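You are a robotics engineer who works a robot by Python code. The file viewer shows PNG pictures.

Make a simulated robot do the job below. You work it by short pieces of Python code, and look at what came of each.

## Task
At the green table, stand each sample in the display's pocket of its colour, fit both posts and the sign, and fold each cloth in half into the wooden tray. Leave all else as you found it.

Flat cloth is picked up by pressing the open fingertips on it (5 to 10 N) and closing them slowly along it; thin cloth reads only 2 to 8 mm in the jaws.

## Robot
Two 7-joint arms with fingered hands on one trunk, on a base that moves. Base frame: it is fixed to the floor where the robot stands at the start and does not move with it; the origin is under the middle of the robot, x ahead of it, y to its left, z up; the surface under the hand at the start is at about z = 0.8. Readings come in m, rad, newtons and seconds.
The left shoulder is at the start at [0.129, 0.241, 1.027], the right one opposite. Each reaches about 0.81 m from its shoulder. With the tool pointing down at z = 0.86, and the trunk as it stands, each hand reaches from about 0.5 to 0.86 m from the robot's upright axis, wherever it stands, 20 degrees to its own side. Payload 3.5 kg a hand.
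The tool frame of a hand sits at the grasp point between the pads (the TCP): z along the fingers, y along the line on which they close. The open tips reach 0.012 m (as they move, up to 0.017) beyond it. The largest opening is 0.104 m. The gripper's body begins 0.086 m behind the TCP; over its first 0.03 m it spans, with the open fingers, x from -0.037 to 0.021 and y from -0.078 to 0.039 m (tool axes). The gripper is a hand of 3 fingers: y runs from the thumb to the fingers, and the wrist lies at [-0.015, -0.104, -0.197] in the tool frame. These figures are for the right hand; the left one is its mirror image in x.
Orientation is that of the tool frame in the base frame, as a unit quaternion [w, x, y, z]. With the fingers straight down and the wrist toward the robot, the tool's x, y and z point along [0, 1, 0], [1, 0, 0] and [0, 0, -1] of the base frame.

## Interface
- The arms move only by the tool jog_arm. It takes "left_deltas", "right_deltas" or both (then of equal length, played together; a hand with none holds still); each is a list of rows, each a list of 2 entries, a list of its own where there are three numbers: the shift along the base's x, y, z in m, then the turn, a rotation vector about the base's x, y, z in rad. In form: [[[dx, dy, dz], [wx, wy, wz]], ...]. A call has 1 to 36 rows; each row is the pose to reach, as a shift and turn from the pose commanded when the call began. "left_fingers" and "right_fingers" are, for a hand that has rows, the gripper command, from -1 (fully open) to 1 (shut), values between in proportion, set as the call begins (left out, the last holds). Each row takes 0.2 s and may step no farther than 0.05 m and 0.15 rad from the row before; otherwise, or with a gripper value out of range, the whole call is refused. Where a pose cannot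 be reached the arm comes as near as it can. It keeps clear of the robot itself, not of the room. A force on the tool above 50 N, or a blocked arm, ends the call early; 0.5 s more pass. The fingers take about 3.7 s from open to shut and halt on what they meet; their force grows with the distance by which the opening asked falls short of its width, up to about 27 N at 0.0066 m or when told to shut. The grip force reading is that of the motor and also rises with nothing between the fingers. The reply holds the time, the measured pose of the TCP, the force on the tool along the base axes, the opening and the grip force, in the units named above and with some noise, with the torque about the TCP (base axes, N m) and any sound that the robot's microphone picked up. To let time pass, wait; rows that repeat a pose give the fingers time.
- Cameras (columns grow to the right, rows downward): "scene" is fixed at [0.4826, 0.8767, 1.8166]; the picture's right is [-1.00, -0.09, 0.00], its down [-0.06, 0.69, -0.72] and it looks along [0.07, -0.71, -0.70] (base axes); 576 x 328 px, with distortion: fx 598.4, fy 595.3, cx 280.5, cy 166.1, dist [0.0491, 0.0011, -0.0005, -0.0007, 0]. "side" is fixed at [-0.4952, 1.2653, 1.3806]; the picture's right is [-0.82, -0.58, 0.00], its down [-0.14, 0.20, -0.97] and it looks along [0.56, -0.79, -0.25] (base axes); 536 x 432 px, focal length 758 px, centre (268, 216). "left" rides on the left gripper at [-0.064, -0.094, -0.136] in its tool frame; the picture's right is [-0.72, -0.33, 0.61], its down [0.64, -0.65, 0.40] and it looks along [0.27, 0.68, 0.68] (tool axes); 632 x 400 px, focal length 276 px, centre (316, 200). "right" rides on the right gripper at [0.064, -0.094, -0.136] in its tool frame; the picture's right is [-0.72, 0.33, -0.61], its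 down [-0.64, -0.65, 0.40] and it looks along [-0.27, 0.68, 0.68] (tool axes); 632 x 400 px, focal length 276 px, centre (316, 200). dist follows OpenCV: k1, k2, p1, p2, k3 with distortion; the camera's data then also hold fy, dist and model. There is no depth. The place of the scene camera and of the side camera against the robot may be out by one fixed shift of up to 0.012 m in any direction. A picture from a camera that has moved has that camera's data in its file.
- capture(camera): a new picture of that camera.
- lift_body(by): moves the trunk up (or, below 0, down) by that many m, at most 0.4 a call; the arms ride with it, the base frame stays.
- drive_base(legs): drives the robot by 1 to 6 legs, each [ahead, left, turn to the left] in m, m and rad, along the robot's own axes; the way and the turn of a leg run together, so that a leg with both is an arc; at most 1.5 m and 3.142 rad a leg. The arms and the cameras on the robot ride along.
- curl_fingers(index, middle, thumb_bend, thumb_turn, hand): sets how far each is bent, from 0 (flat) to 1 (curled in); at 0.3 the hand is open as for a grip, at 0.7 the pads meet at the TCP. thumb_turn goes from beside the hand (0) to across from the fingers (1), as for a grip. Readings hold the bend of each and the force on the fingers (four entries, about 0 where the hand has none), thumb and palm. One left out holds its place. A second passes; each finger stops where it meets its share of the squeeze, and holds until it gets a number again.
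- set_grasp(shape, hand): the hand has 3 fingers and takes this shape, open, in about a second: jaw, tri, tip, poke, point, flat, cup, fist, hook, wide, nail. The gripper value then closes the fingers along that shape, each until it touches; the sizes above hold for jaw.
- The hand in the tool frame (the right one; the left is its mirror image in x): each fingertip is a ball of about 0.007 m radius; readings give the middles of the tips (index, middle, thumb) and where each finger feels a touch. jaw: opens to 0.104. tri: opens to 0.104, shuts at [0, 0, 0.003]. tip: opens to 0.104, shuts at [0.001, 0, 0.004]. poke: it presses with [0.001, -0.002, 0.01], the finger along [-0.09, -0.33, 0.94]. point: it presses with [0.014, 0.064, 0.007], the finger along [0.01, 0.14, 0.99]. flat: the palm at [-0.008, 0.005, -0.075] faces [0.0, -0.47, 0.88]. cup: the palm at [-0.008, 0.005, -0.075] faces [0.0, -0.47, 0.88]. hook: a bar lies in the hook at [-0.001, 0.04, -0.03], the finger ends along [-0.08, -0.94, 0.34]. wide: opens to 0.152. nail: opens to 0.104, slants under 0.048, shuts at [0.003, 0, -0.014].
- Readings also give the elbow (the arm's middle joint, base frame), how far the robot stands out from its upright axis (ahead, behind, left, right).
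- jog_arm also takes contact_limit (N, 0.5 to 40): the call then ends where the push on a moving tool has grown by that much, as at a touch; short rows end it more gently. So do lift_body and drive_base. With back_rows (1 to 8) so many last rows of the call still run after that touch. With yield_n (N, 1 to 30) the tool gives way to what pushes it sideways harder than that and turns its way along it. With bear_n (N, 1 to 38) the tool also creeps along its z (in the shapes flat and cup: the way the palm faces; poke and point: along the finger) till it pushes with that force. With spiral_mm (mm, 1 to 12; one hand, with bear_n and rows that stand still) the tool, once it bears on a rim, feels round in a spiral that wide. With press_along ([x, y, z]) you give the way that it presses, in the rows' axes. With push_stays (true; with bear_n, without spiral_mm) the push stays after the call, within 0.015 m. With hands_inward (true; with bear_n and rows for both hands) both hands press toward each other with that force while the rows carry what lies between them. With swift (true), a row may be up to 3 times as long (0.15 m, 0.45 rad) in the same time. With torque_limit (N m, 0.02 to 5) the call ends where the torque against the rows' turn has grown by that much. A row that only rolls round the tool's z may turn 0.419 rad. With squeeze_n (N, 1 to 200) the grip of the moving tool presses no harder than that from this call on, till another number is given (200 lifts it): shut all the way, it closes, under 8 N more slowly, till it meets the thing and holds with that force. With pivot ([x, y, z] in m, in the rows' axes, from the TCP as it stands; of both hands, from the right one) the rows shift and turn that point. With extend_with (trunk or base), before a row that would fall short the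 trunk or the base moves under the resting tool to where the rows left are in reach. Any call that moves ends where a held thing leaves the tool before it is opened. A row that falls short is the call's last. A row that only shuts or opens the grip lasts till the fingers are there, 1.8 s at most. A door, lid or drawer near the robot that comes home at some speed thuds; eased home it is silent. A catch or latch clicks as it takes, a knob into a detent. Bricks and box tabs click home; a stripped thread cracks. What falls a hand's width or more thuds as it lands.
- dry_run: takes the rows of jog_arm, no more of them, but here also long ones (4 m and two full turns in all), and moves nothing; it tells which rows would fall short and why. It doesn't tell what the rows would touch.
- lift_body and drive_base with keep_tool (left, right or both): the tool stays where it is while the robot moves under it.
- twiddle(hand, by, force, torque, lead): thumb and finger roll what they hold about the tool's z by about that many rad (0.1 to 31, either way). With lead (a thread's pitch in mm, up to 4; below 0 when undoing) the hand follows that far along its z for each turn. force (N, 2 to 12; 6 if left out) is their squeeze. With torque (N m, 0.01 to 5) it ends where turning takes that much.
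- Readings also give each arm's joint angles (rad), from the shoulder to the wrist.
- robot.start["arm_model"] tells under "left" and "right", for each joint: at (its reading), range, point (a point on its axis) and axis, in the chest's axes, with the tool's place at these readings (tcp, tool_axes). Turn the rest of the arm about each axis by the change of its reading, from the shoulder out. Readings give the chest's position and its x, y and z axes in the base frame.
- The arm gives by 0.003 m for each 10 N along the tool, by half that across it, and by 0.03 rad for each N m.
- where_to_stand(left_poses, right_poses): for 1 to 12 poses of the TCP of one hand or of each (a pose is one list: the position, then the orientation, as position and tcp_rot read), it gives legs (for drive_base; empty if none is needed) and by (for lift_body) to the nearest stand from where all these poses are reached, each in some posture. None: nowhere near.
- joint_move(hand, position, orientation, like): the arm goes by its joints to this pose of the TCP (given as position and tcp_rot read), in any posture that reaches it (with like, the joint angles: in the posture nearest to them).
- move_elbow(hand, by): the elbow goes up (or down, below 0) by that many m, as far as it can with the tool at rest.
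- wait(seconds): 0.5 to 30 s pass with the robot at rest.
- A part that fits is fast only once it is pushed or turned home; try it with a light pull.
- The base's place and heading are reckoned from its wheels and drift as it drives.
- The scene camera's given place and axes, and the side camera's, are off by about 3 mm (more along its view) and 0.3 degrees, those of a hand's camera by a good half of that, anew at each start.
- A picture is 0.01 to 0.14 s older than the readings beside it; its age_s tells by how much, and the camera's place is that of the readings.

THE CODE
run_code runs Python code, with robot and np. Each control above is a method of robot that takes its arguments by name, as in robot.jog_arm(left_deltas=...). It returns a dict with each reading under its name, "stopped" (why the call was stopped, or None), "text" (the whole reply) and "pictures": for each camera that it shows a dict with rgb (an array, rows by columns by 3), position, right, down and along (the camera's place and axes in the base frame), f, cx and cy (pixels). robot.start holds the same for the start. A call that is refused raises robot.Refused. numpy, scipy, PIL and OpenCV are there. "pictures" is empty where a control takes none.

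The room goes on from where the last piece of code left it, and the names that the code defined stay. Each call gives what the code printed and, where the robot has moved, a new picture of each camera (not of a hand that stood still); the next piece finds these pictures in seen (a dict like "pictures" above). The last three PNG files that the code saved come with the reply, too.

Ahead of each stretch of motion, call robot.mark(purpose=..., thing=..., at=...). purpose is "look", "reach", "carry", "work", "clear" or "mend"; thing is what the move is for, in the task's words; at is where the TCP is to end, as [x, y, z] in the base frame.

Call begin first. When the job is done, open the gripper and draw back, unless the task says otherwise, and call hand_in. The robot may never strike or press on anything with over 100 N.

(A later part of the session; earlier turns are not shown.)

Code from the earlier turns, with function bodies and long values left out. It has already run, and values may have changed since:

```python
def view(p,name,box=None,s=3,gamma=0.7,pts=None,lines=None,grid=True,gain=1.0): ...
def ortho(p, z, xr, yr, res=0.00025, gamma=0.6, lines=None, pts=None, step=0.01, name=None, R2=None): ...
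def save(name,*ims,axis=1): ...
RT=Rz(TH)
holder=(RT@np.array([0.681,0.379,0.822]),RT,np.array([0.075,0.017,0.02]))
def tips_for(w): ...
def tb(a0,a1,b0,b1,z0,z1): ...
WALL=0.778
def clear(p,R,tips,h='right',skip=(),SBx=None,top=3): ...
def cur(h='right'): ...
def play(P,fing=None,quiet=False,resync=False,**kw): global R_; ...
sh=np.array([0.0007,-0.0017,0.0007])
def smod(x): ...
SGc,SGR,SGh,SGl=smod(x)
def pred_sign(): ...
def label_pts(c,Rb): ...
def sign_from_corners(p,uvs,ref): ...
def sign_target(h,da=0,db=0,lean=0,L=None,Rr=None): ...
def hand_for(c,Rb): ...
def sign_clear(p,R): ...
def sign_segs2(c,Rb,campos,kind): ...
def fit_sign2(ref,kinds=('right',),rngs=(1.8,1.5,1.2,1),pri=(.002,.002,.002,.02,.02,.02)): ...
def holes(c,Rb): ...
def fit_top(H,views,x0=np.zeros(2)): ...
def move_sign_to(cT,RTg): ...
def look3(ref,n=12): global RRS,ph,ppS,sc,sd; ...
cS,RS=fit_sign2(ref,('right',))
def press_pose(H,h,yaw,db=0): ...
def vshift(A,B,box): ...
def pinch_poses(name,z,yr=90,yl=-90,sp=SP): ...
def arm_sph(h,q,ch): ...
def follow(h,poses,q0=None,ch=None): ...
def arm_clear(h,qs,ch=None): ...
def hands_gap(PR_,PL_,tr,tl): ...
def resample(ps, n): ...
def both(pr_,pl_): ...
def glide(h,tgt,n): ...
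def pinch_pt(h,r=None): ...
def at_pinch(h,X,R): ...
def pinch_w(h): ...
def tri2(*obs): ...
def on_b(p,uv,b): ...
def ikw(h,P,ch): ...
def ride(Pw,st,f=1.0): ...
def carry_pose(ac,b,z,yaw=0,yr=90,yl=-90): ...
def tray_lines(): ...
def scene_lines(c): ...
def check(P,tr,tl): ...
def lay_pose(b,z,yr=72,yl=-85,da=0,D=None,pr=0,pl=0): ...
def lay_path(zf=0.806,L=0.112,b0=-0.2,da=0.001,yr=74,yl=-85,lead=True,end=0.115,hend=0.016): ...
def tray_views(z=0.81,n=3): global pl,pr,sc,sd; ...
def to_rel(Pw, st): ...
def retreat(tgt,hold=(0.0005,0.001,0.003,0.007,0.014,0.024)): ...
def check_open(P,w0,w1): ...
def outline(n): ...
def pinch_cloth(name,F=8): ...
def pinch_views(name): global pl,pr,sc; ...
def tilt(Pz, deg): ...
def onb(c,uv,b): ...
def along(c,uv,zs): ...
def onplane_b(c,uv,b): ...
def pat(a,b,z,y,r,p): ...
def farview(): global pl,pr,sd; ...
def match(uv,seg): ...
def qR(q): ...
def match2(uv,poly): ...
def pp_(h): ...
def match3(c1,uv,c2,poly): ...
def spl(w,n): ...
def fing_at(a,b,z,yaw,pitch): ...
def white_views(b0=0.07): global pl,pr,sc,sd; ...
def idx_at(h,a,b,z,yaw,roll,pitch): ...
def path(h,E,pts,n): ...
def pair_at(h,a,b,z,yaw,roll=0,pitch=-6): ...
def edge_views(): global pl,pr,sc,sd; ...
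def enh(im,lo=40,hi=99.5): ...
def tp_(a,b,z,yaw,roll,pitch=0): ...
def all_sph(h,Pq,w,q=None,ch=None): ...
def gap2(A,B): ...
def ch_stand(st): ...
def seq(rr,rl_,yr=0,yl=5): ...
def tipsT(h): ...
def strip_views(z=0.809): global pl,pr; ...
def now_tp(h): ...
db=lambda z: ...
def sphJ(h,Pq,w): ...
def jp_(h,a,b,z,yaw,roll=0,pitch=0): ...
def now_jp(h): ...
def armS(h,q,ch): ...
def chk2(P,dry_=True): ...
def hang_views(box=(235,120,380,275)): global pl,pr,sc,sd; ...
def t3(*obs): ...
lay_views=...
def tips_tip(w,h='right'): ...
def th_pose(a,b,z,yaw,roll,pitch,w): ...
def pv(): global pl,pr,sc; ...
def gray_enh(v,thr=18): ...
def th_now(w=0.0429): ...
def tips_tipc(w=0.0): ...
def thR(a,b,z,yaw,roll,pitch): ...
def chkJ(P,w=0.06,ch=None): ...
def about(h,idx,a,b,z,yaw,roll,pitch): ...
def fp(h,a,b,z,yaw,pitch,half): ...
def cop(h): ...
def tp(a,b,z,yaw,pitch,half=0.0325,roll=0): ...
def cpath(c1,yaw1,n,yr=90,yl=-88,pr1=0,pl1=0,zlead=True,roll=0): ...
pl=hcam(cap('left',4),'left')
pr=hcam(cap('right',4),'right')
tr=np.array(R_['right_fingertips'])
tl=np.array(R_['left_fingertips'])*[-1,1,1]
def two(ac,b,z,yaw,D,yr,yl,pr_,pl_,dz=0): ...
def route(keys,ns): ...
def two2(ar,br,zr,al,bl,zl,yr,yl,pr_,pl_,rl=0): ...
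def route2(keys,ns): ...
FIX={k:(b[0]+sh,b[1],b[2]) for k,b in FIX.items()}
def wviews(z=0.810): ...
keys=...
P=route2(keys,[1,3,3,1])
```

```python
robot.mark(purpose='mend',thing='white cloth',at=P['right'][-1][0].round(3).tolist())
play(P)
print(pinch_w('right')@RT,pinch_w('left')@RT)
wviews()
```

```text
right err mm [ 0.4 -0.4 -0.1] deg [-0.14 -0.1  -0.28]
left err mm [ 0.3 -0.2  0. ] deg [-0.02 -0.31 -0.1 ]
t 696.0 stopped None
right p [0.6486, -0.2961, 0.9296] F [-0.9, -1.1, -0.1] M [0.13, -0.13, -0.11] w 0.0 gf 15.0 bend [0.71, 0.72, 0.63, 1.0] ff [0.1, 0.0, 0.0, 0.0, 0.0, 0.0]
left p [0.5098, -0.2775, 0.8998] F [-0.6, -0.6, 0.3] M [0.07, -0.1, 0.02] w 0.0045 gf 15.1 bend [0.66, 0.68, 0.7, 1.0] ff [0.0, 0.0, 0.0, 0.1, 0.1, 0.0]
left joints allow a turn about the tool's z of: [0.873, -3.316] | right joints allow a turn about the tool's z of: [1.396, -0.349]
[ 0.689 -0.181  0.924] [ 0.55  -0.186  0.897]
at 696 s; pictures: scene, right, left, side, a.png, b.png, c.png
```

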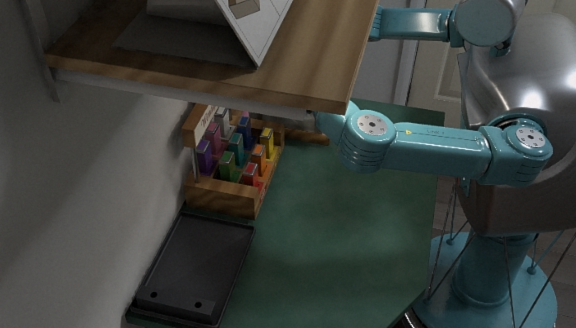

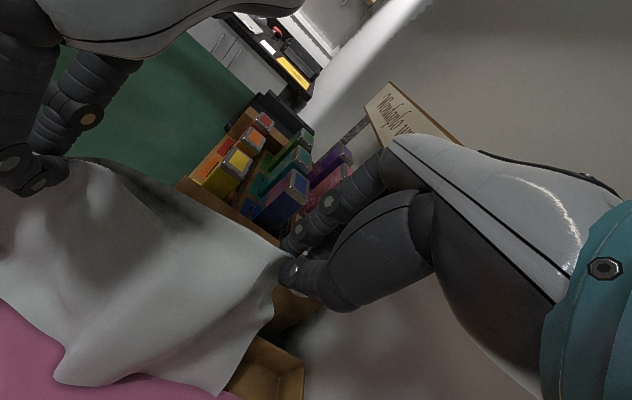

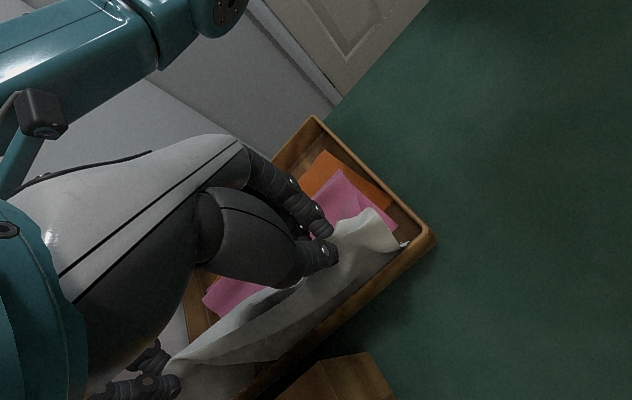

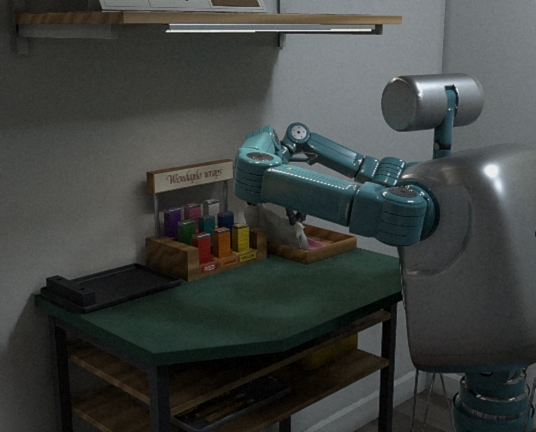

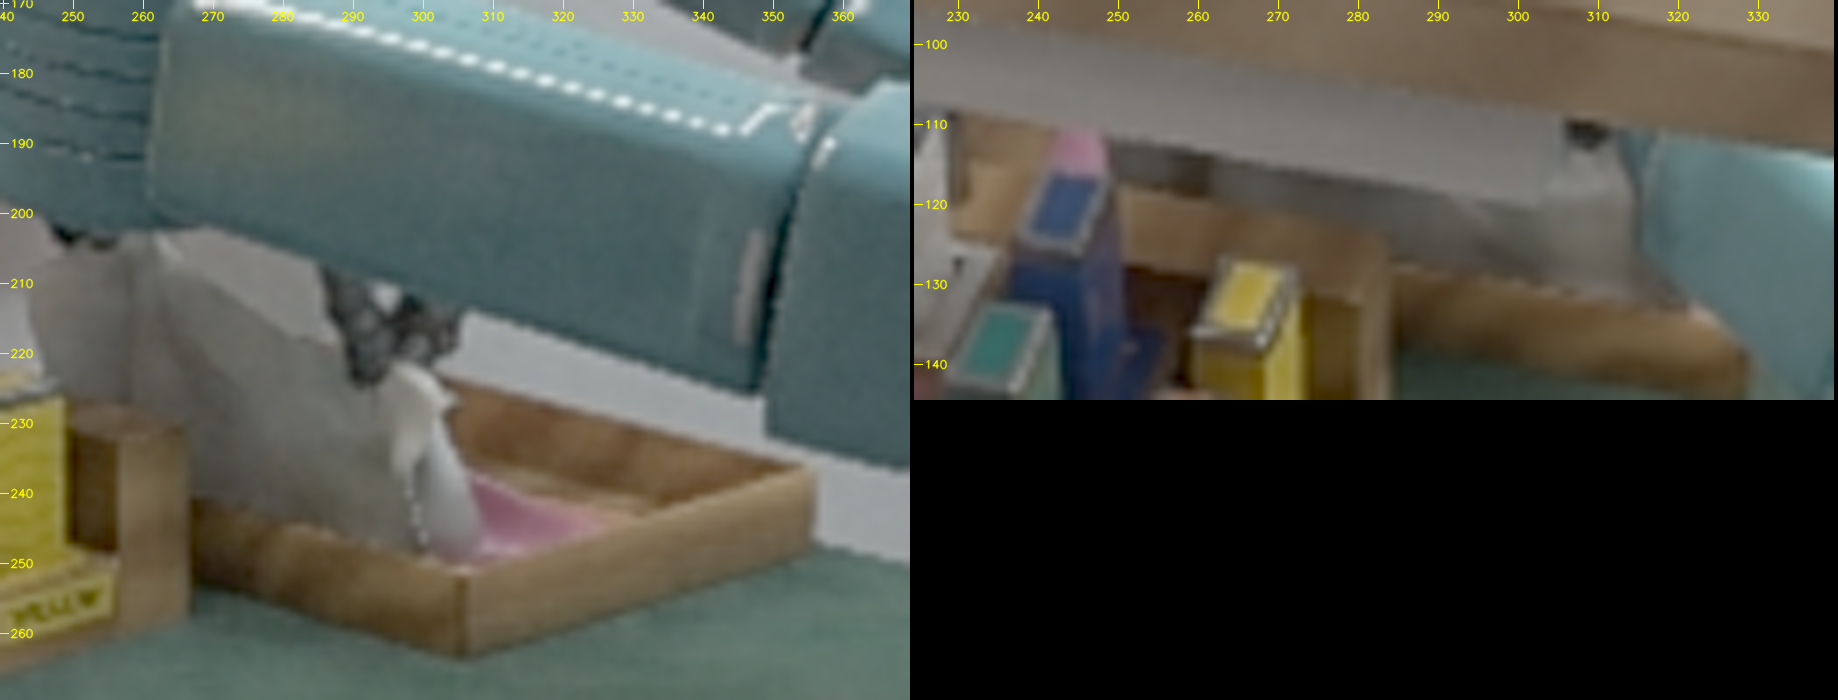

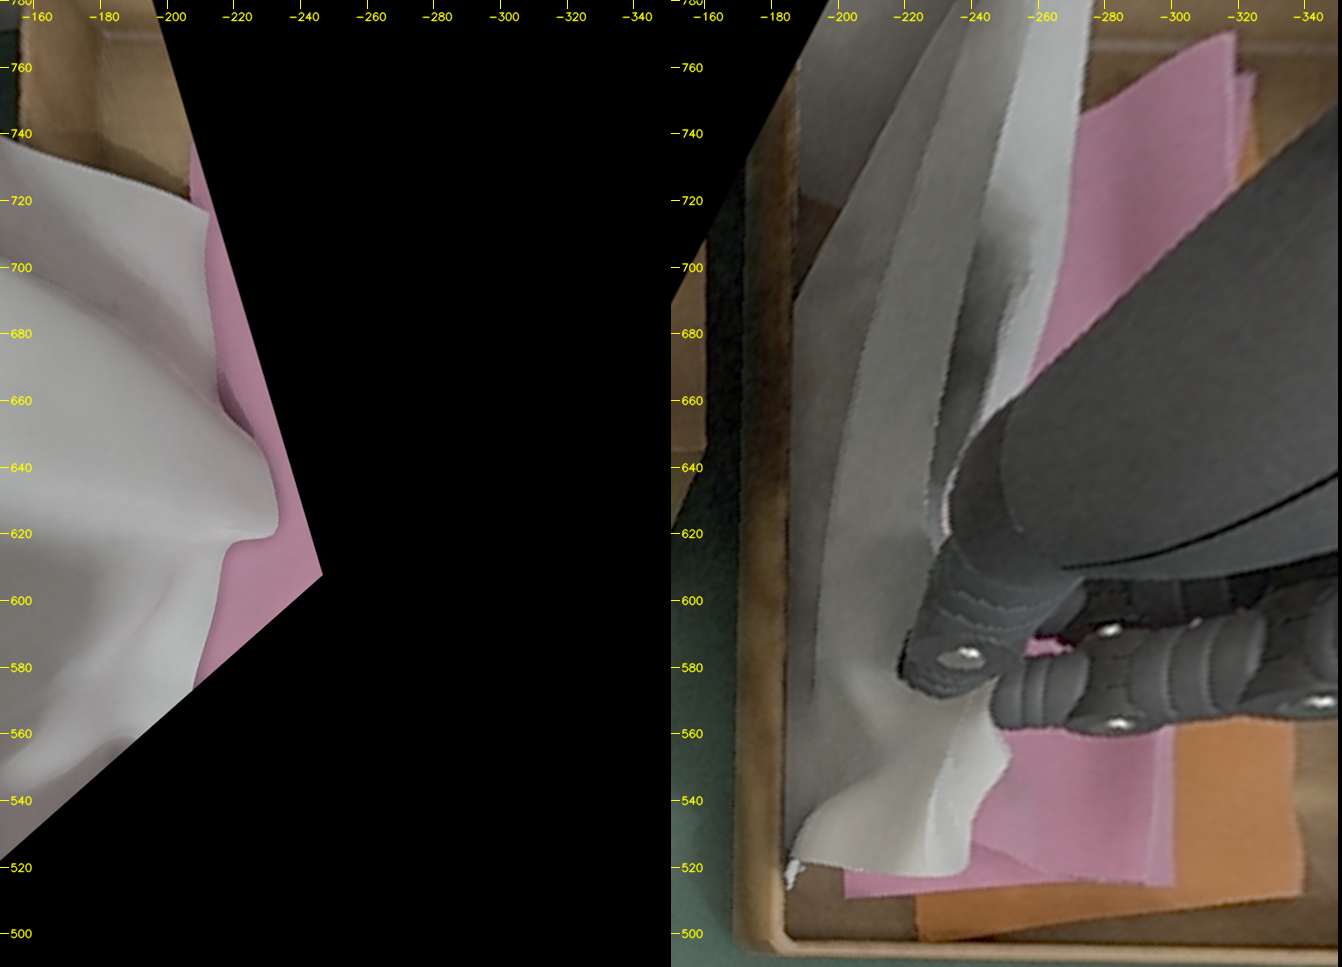

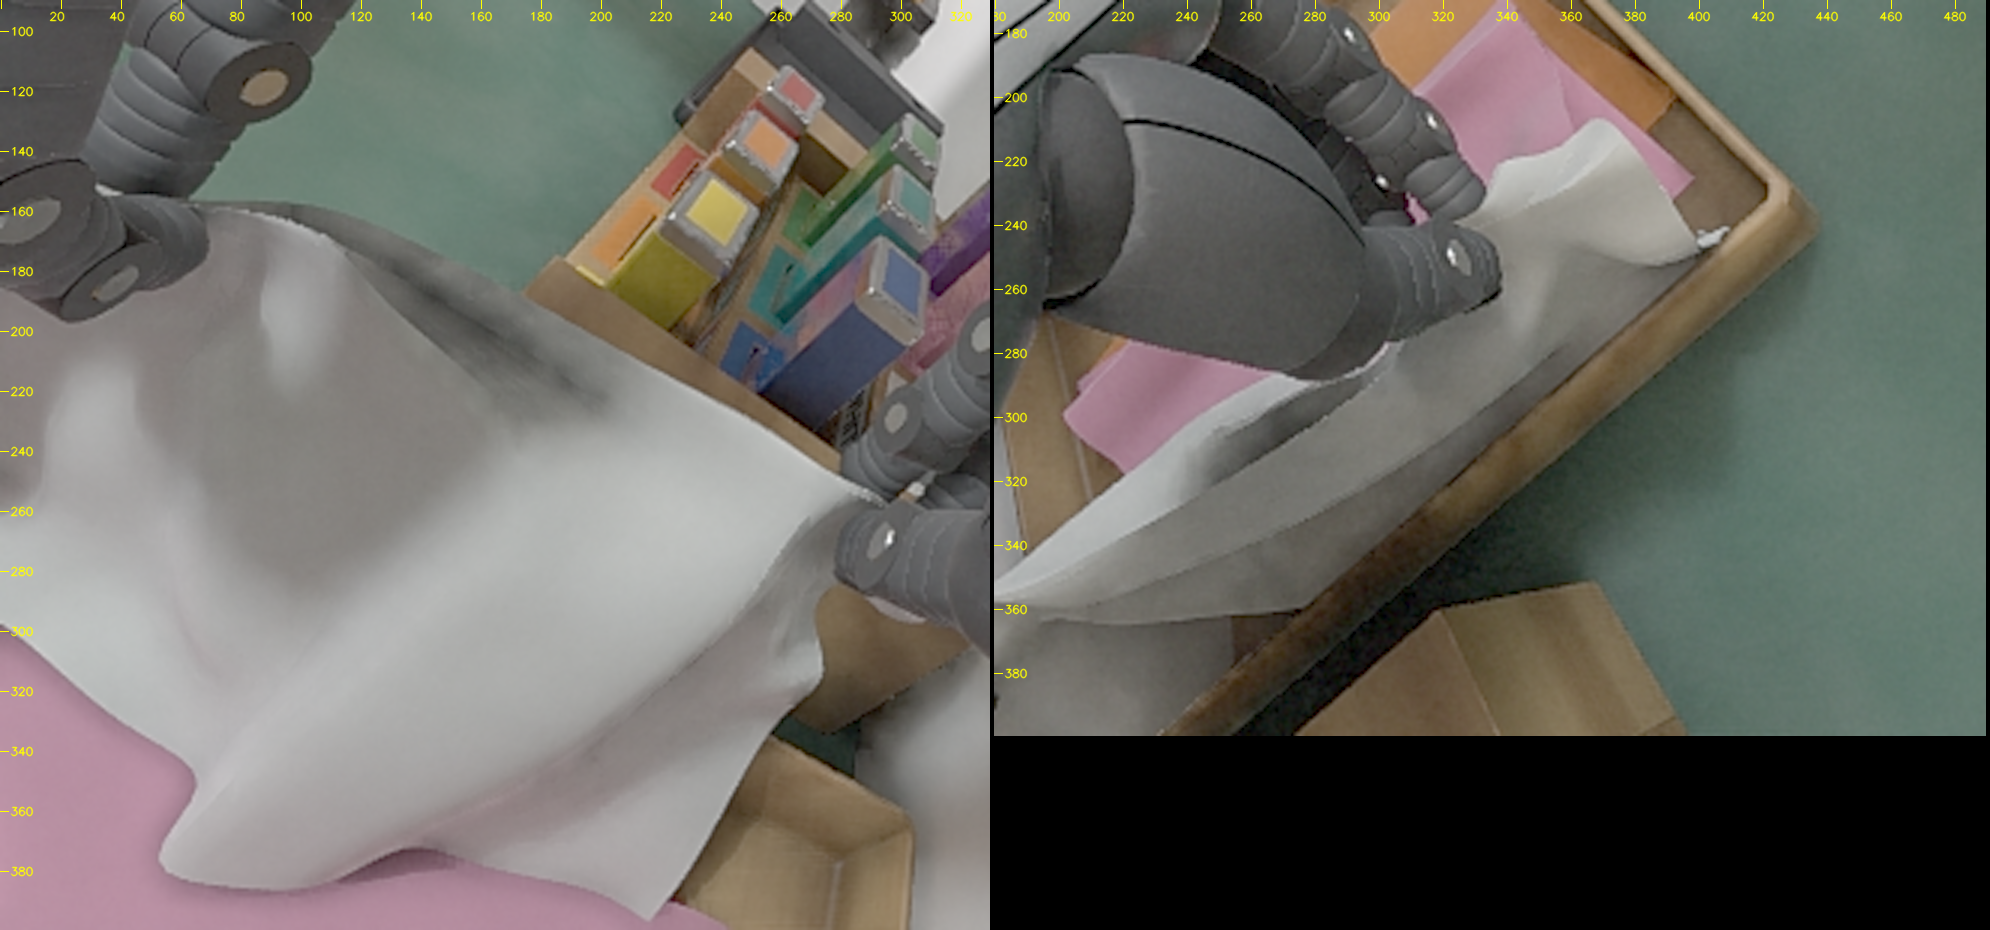

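```python
keys=[[0.689,-0.181,0.924,0.550,-0.186,0.897,85,-96,20,-6,0],
      [0.689,-0.186,0.925,0.550,-0.190,0.898,85,-96,20,-6,0],
      [0.692,-0.215,0.927,0.552,-0.216,0.900,84,-95,18,-6,0],
      [0.696,-0.250,0.922,0.555,-0.249,0.895,83,-94,15,-6,0],
      [0.699,-0.274,0.915,0.557,-0.272,0.886,82,-93,13,-6,0],
      [0.700,-0.279,0.913,0.558,-0.277,0.884,82,-93,13,-6,0]]
P=route2(keys,[1,3,4,3,1]); check(P,tr,tl)
robot.mark(purpose='mend',thing='white cloth',at=P['right'][-1][0].round(3).tolist())
play(P)
print(pinch_w('right')@RT,pinch_w('left')@RT)
wviews()
```

```text
spacing [142, 142, 143, 143, 144, 145, 145]
12 right ((24.9, 'sign', 'middle0'), 0) left ((55.7, 'trayL', 'middle2'), 0) gap 0.073
right 0.0001 [ 1.65  0.45 -0.81  1.06  1.67 -1.4  -0.79] (28, 'wall', 11)
left 0.0001 [ 2.04 -0.01 -1.58  1.11  2.06 -1.2  -0.7 ] (108, 'sign', 2)
every row is in reach
right err mm [ 0.2 -1.1 -0.2] deg [-0.44  0.02  0.08]
left err mm [ 0.3 -0.  -0.1] deg [ 0.34 -0.05 -0.08]
t 699.0 stopped None
right p [0.6429, -0.3947, 0.9177] F [-1.0, 0.3, 0.6] M [-0.08, -0.08, -0.08] w 0.0 gf 15.6 bend [0.71, 0.72, 0.63, 1.0] ff [0.1, 0.1, 0.0, 0.0, 0.0, 0.0]
left p [0.5017, -0.3683, 0.8867] F [-0.4, 0.4, 0.2] M [-0.09, -0.1, 0.07] w 0.0045 gf 15.2 bend [0.66, 0.68, 0.7, 1.0] ff [0.0, 0.1, 0.1, 0.0, 0.0, 0.0]
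left joints allow a turn about the tool's z of: [0.524, -2.269] | right joints allow a turn about the tool's z of: [1.222, -0.349]
[ 0.7   -0.279  0.913] [ 0.558 -0.277  0.884]
at 699 s; pictures: scene, right, left, side, a.png, b.png, c.png
```

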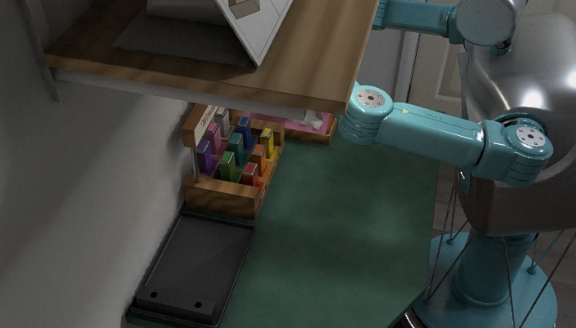

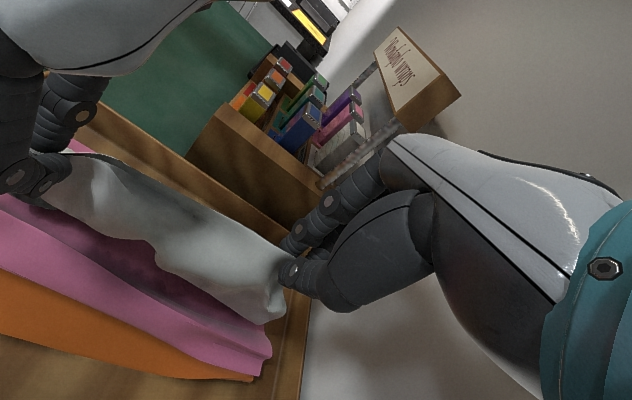

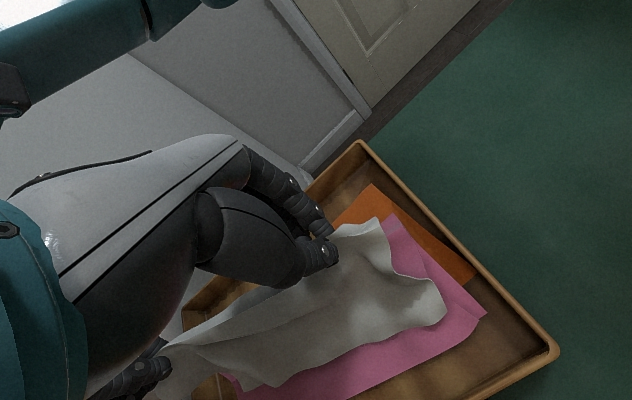

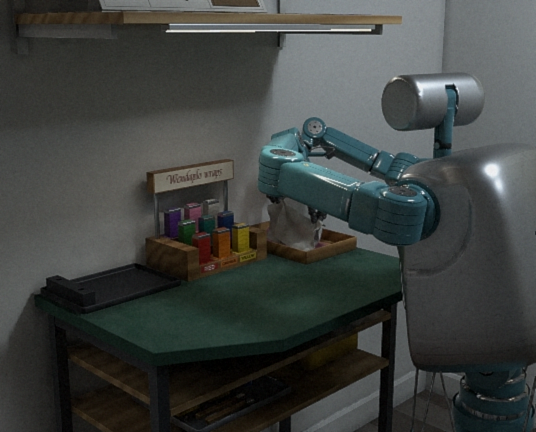

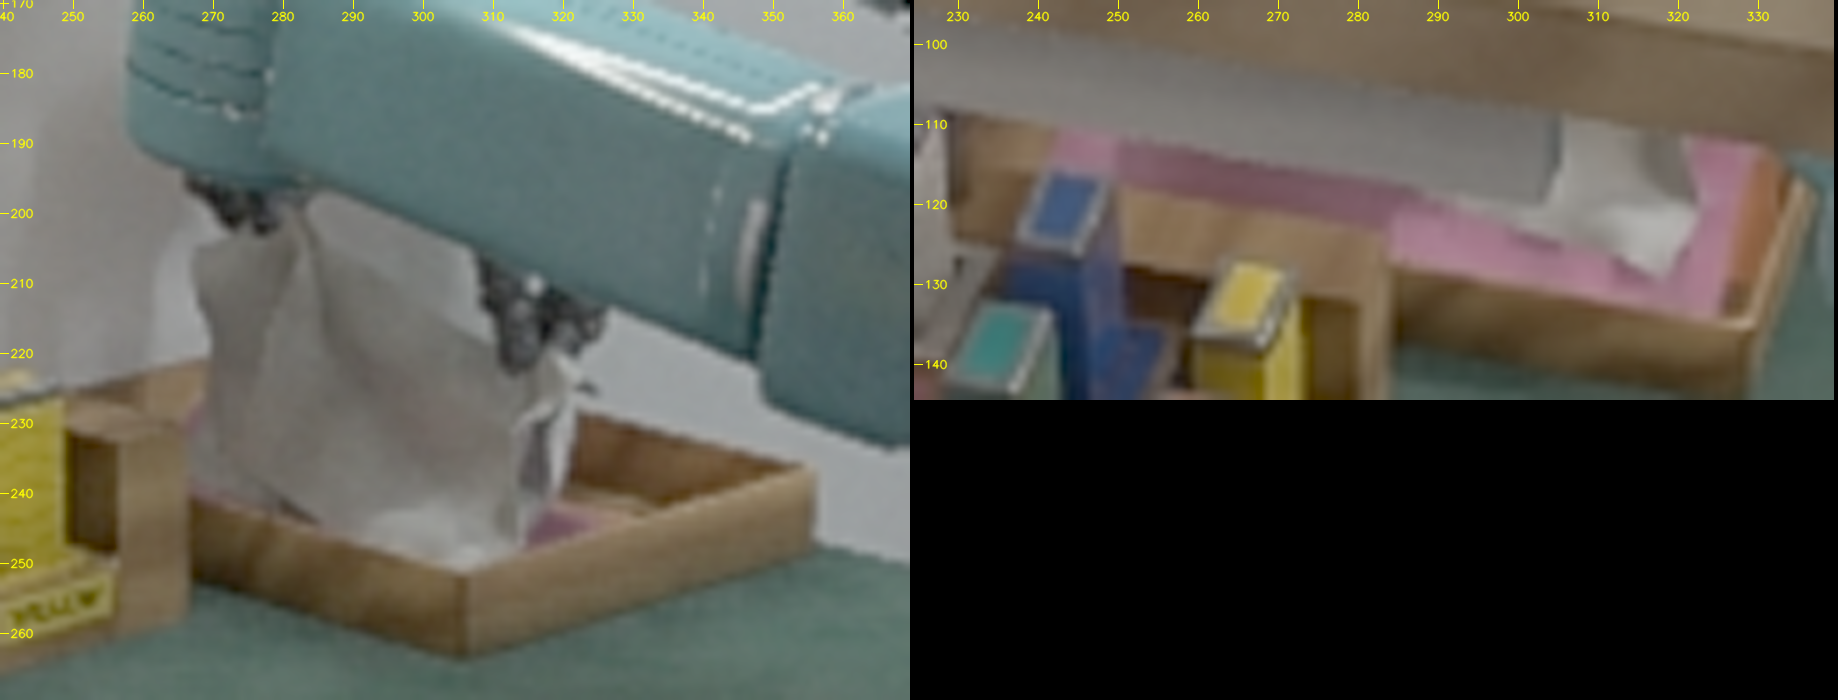

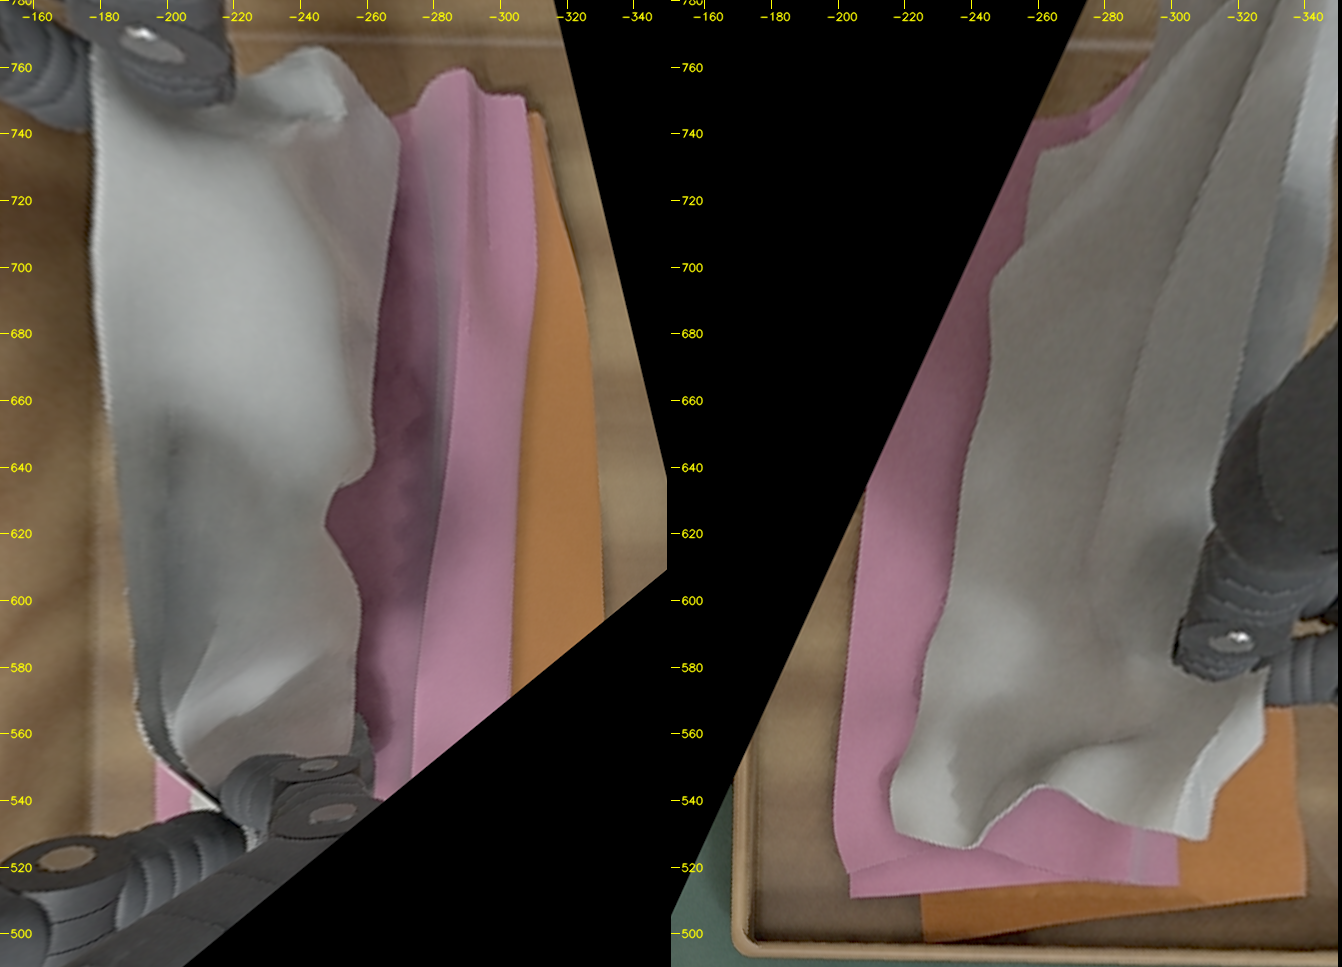

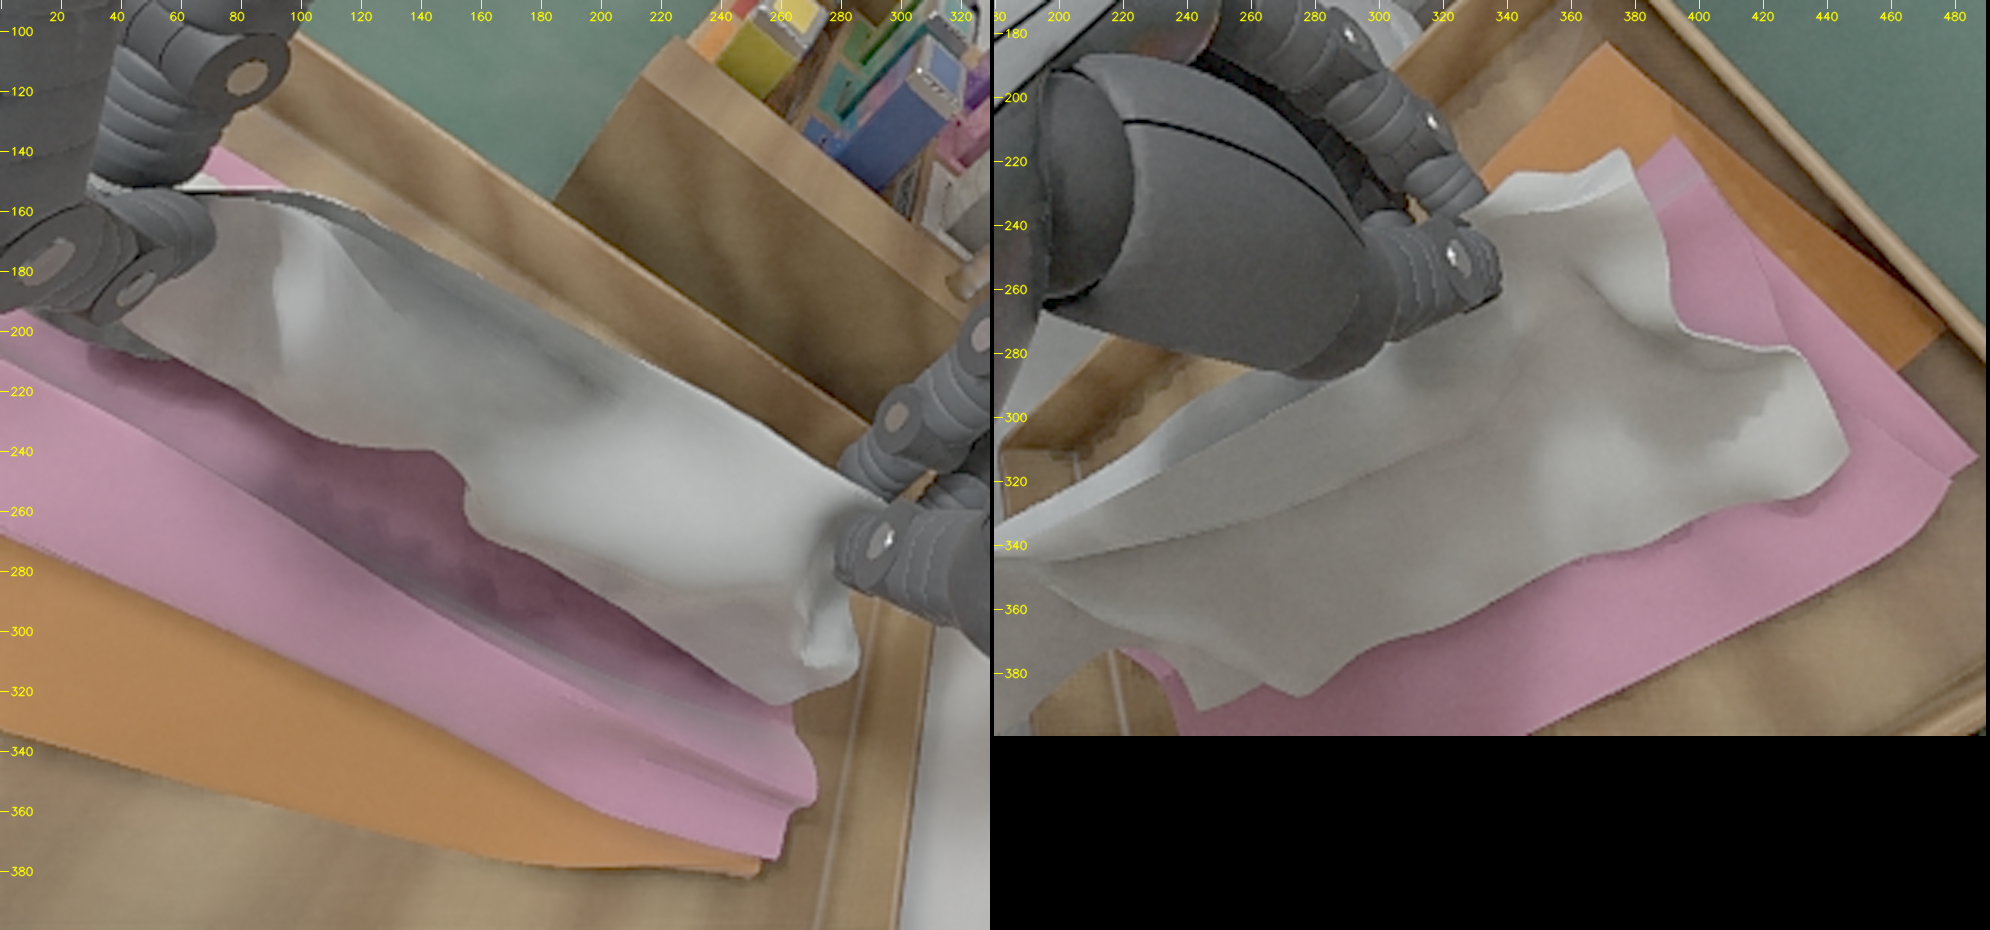

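```python
keys=[[0.700,-0.279,0.913,0.558,-0.277,0.884,82,-93,13,-6,0],
      [0.700,-0.283,0.910,0.558,-0.281,0.882,82,-93,13,-6,0],
      [0.701,-0.294,0.899,0.558,-0.292,0.875,81,-92,14,-7,0],
      [0.702,-0.299,0.880,0.558,-0.297,0.864,80,-91,16,-9,0],
      [0.702,-0.296,0.866,0.558,-0.294,0.856,79,-90,18,-11,0],
      [0.702,-0.294,0.863,0.558,-0.292,0.854,79,-90,18,-11,0]]
P=route2(keys,[1,2,3,3,1]); check(P,tr,tl)
robot.mark(purpose='work',thing='white cloth',at=P['right'][-1][0].round(3).tolist())
play(P)
print(pinch_w('right')@RT,pinch_w('left')@RT)
wviews()
```

```text
spacing [145, 145, 145, 145, 144, 144]
10 right ((36.5, 'wall', 'flange'), 0) left ((44.0, 'trayF', 'middle2'), 9) gap 0.07
right 0.0001 [ 1.49  0.54 -0.78  1.15  1.71 -1.25 -0.84] (28, 'wall', 0)
left 0.0001 [ 2.02 -0.11 -1.65  1.05  2.   -1.19 -0.62] (115, 'sign', 0)
every row is in reach
right err mm [ 0.3 -1.   0. ] deg [-0.19  0.11 -0.19]
left err mm [ 0.5 -0.1  0.3] deg [-0.19 -0.19  0.1 ]
t 701.5 stopped None
right p [0.6425, -0.4103, 0.8685] F [-0.6, -0.1, -0.1] M [0.03, -0.07, -0.02] w 0.0 gf 15.3 bend [0.71, 0.72, 0.63, 1.0] ff [0.0, 0.0, 0.0, 0.1, 0.0, 0.0]
left p [0.499, -0.3834, 0.8576] F [-0.3, -0.1, 0.4] M [-0.02, -0.08, 0.02] w 0.0045 gf 14.9 bend [0.66, 0.68, 0.7, 1.0] ff [0.1, 0.0, 0.0, 0.0, 0.1, 0.0]
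left joints allow a turn about the tool's z of: [0.349, -1.92] | right joints allow a turn about the tool's z of: [1.222, -0.524]
[ 0.702 -0.294  0.863] [ 0.558 -0.292  0.854]
at 705 s; pictures: scene, right, left, side, a.png, b.png, c.png
```

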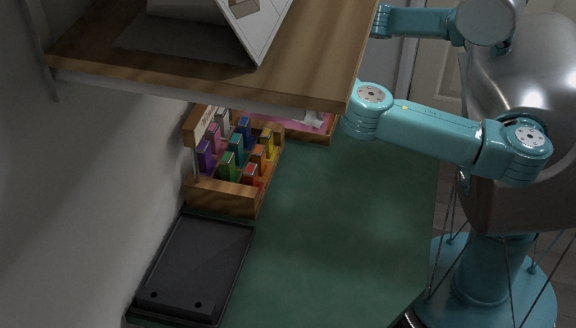

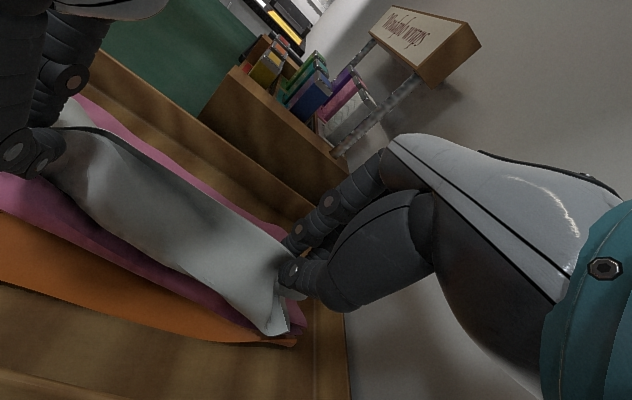

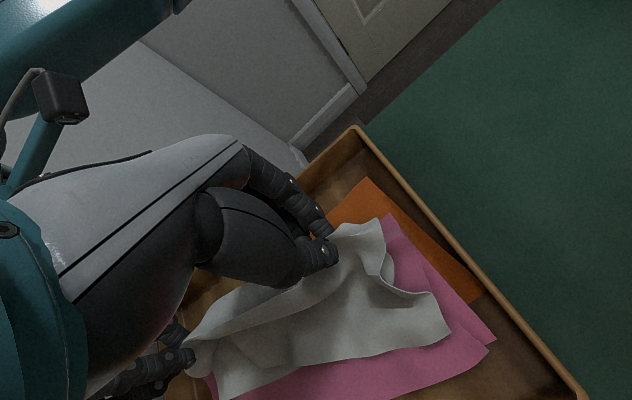

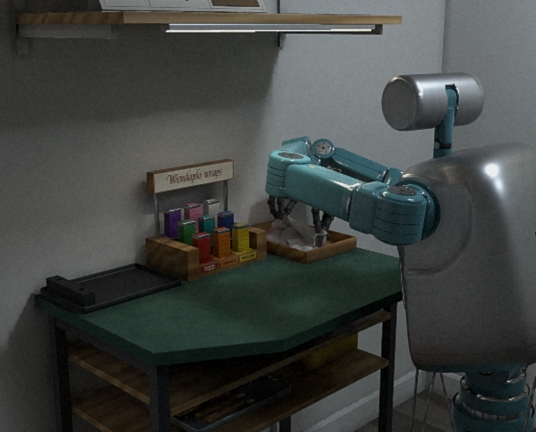

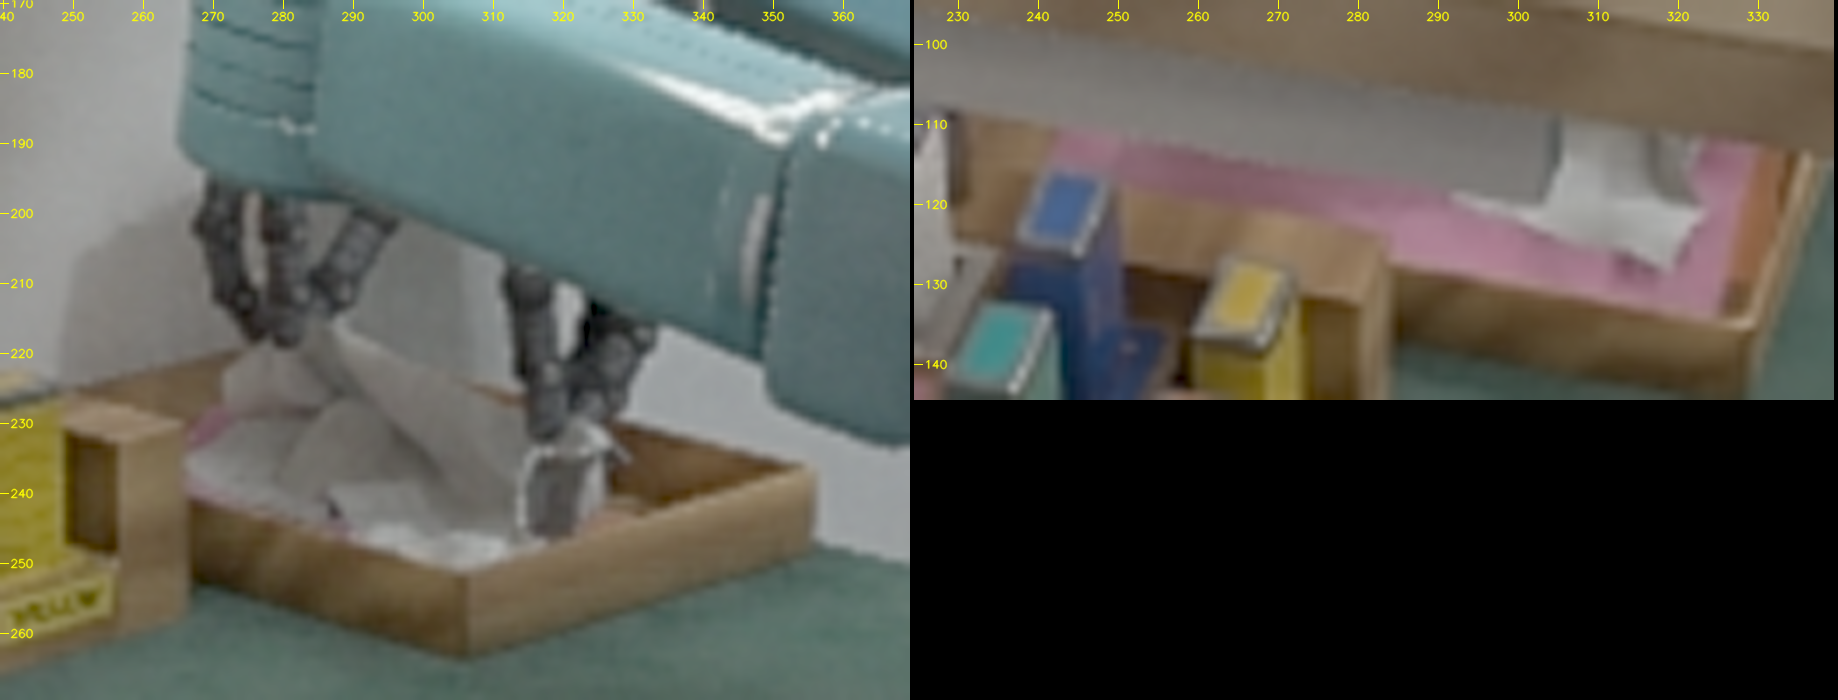

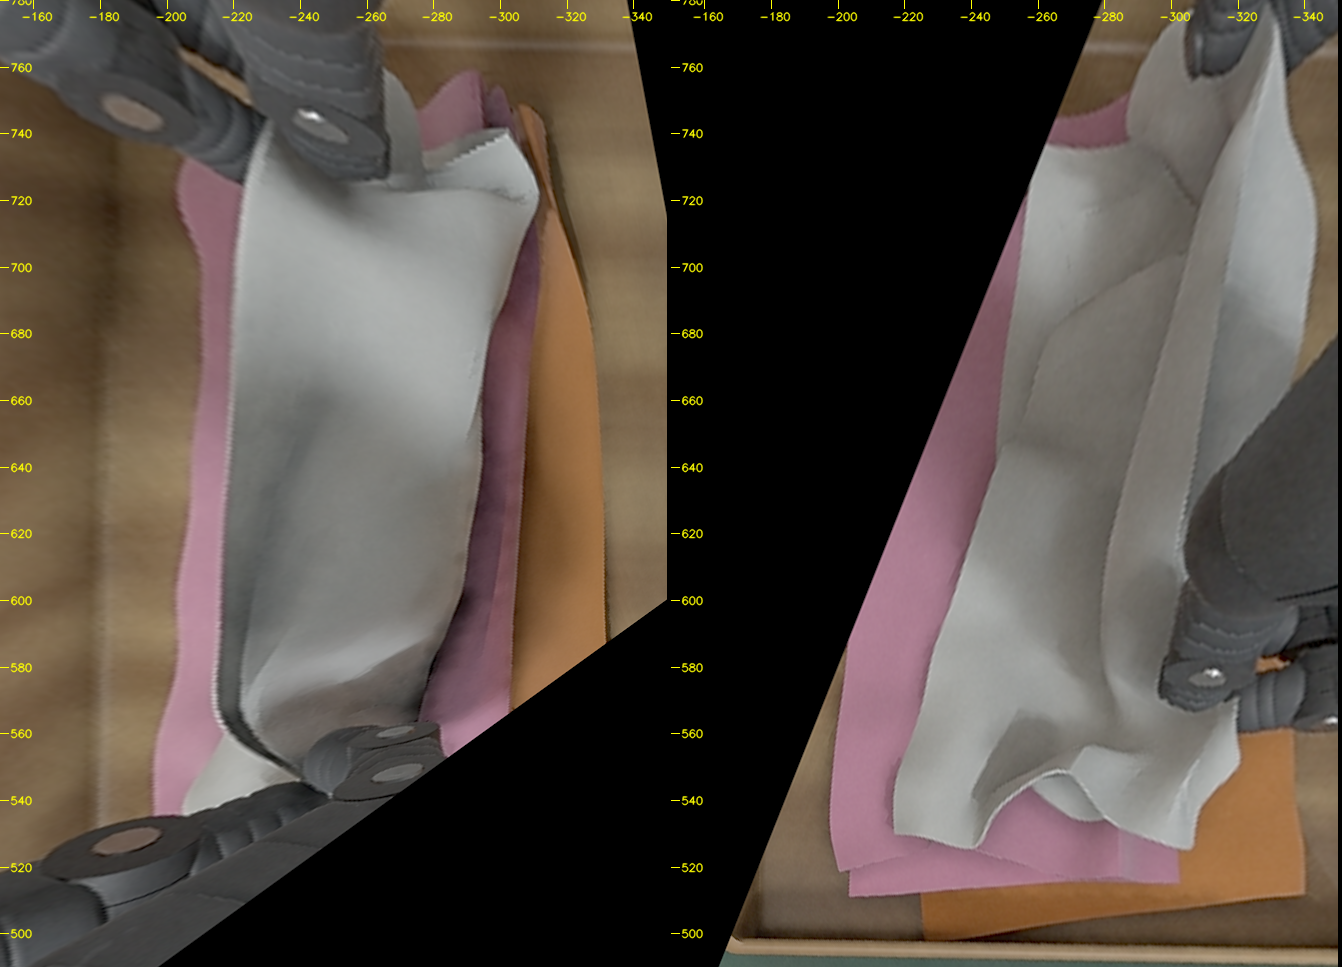

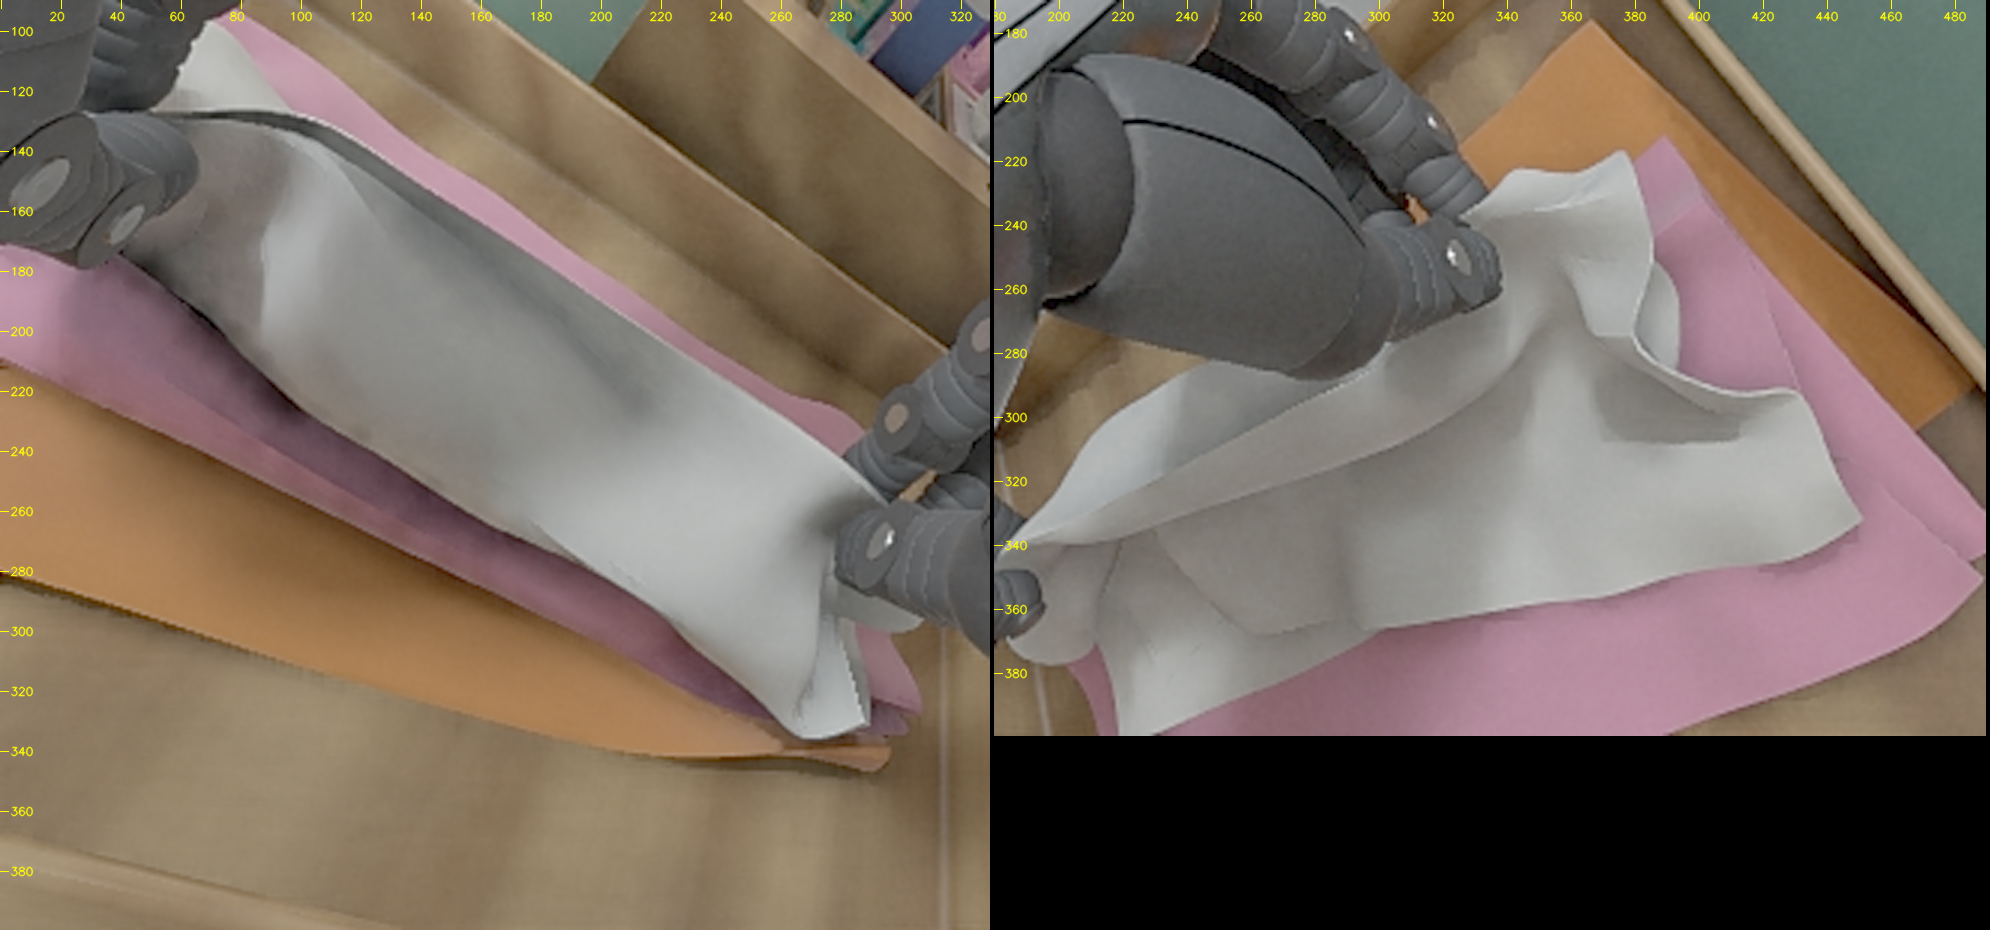

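```python
keys=[[0.702,-0.294,0.863,0.558,-0.292,0.854,79,-90,18,-11,0],
      [0.702,-0.298,0.863,0.558,-0.296,0.854,79,-90,17,-11,0],
      [0.700,-0.318,0.858,0.555,-0.314,0.849,78,-90,13,-9,0],
      [0.698,-0.335,0.849,0.553,-0.327,0.841,78,-90,8,-6,0],
      [0.698,-0.338,0.846,0.553,-0.329,0.839,78,-90,7,-6,0]]
P=route2(keys,[1,3,3,1]); check(P,tr,tl)
print(clear(*P['right'][-1],tr,'right',skip=('table',)),clear(*P['left'][-1],tl,'left',skip=('table',)))
print(clear(*P['right'][-1],tips_for(0.022),'right',skip=('table',)),clear(*P['left'][-1],tips_for(0.022)*[-1,1,1],'left',skip=('table',)))
```

```text
spacing [144, 145, 145, 145, 145]
8 right ((13.4, 'trayR', 'thumb2'), 7) left ((8.4, 'trayR', 'index1'), 7) gap 0.07
right 0.0001 [ 1.53  0.59 -0.85  1.15  1.62 -1.36 -0.8 ] (33, 'wall', 0)
left 0.0001 [ 1.94 -0.15 -1.6   1.03  1.95 -1.11 -0.61] (127, 'sign', 0)
every row is in reach
[(13.4, 'trayR', 'thumb2'), (44.3, 'wall', 'flange'), (51.4, 'trayB', 'middle1')] [(8.4, 'trayR', 'index1'), (36.3, 'trayF', 'middle2'), (117.4, 'trayL', 'thumb0')]
[(10.0, 'trayR', 'thumb2'), (44.3, 'wall', 'flange'), (49.4, 'trayB', 'middle2')] [(3.9, 'trayR', 'middle1'), (38.7, 'trayF', 'index1'), (113.3, 'trayL', 'thumb1')]
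at 705 s; pictures: scene, side
```

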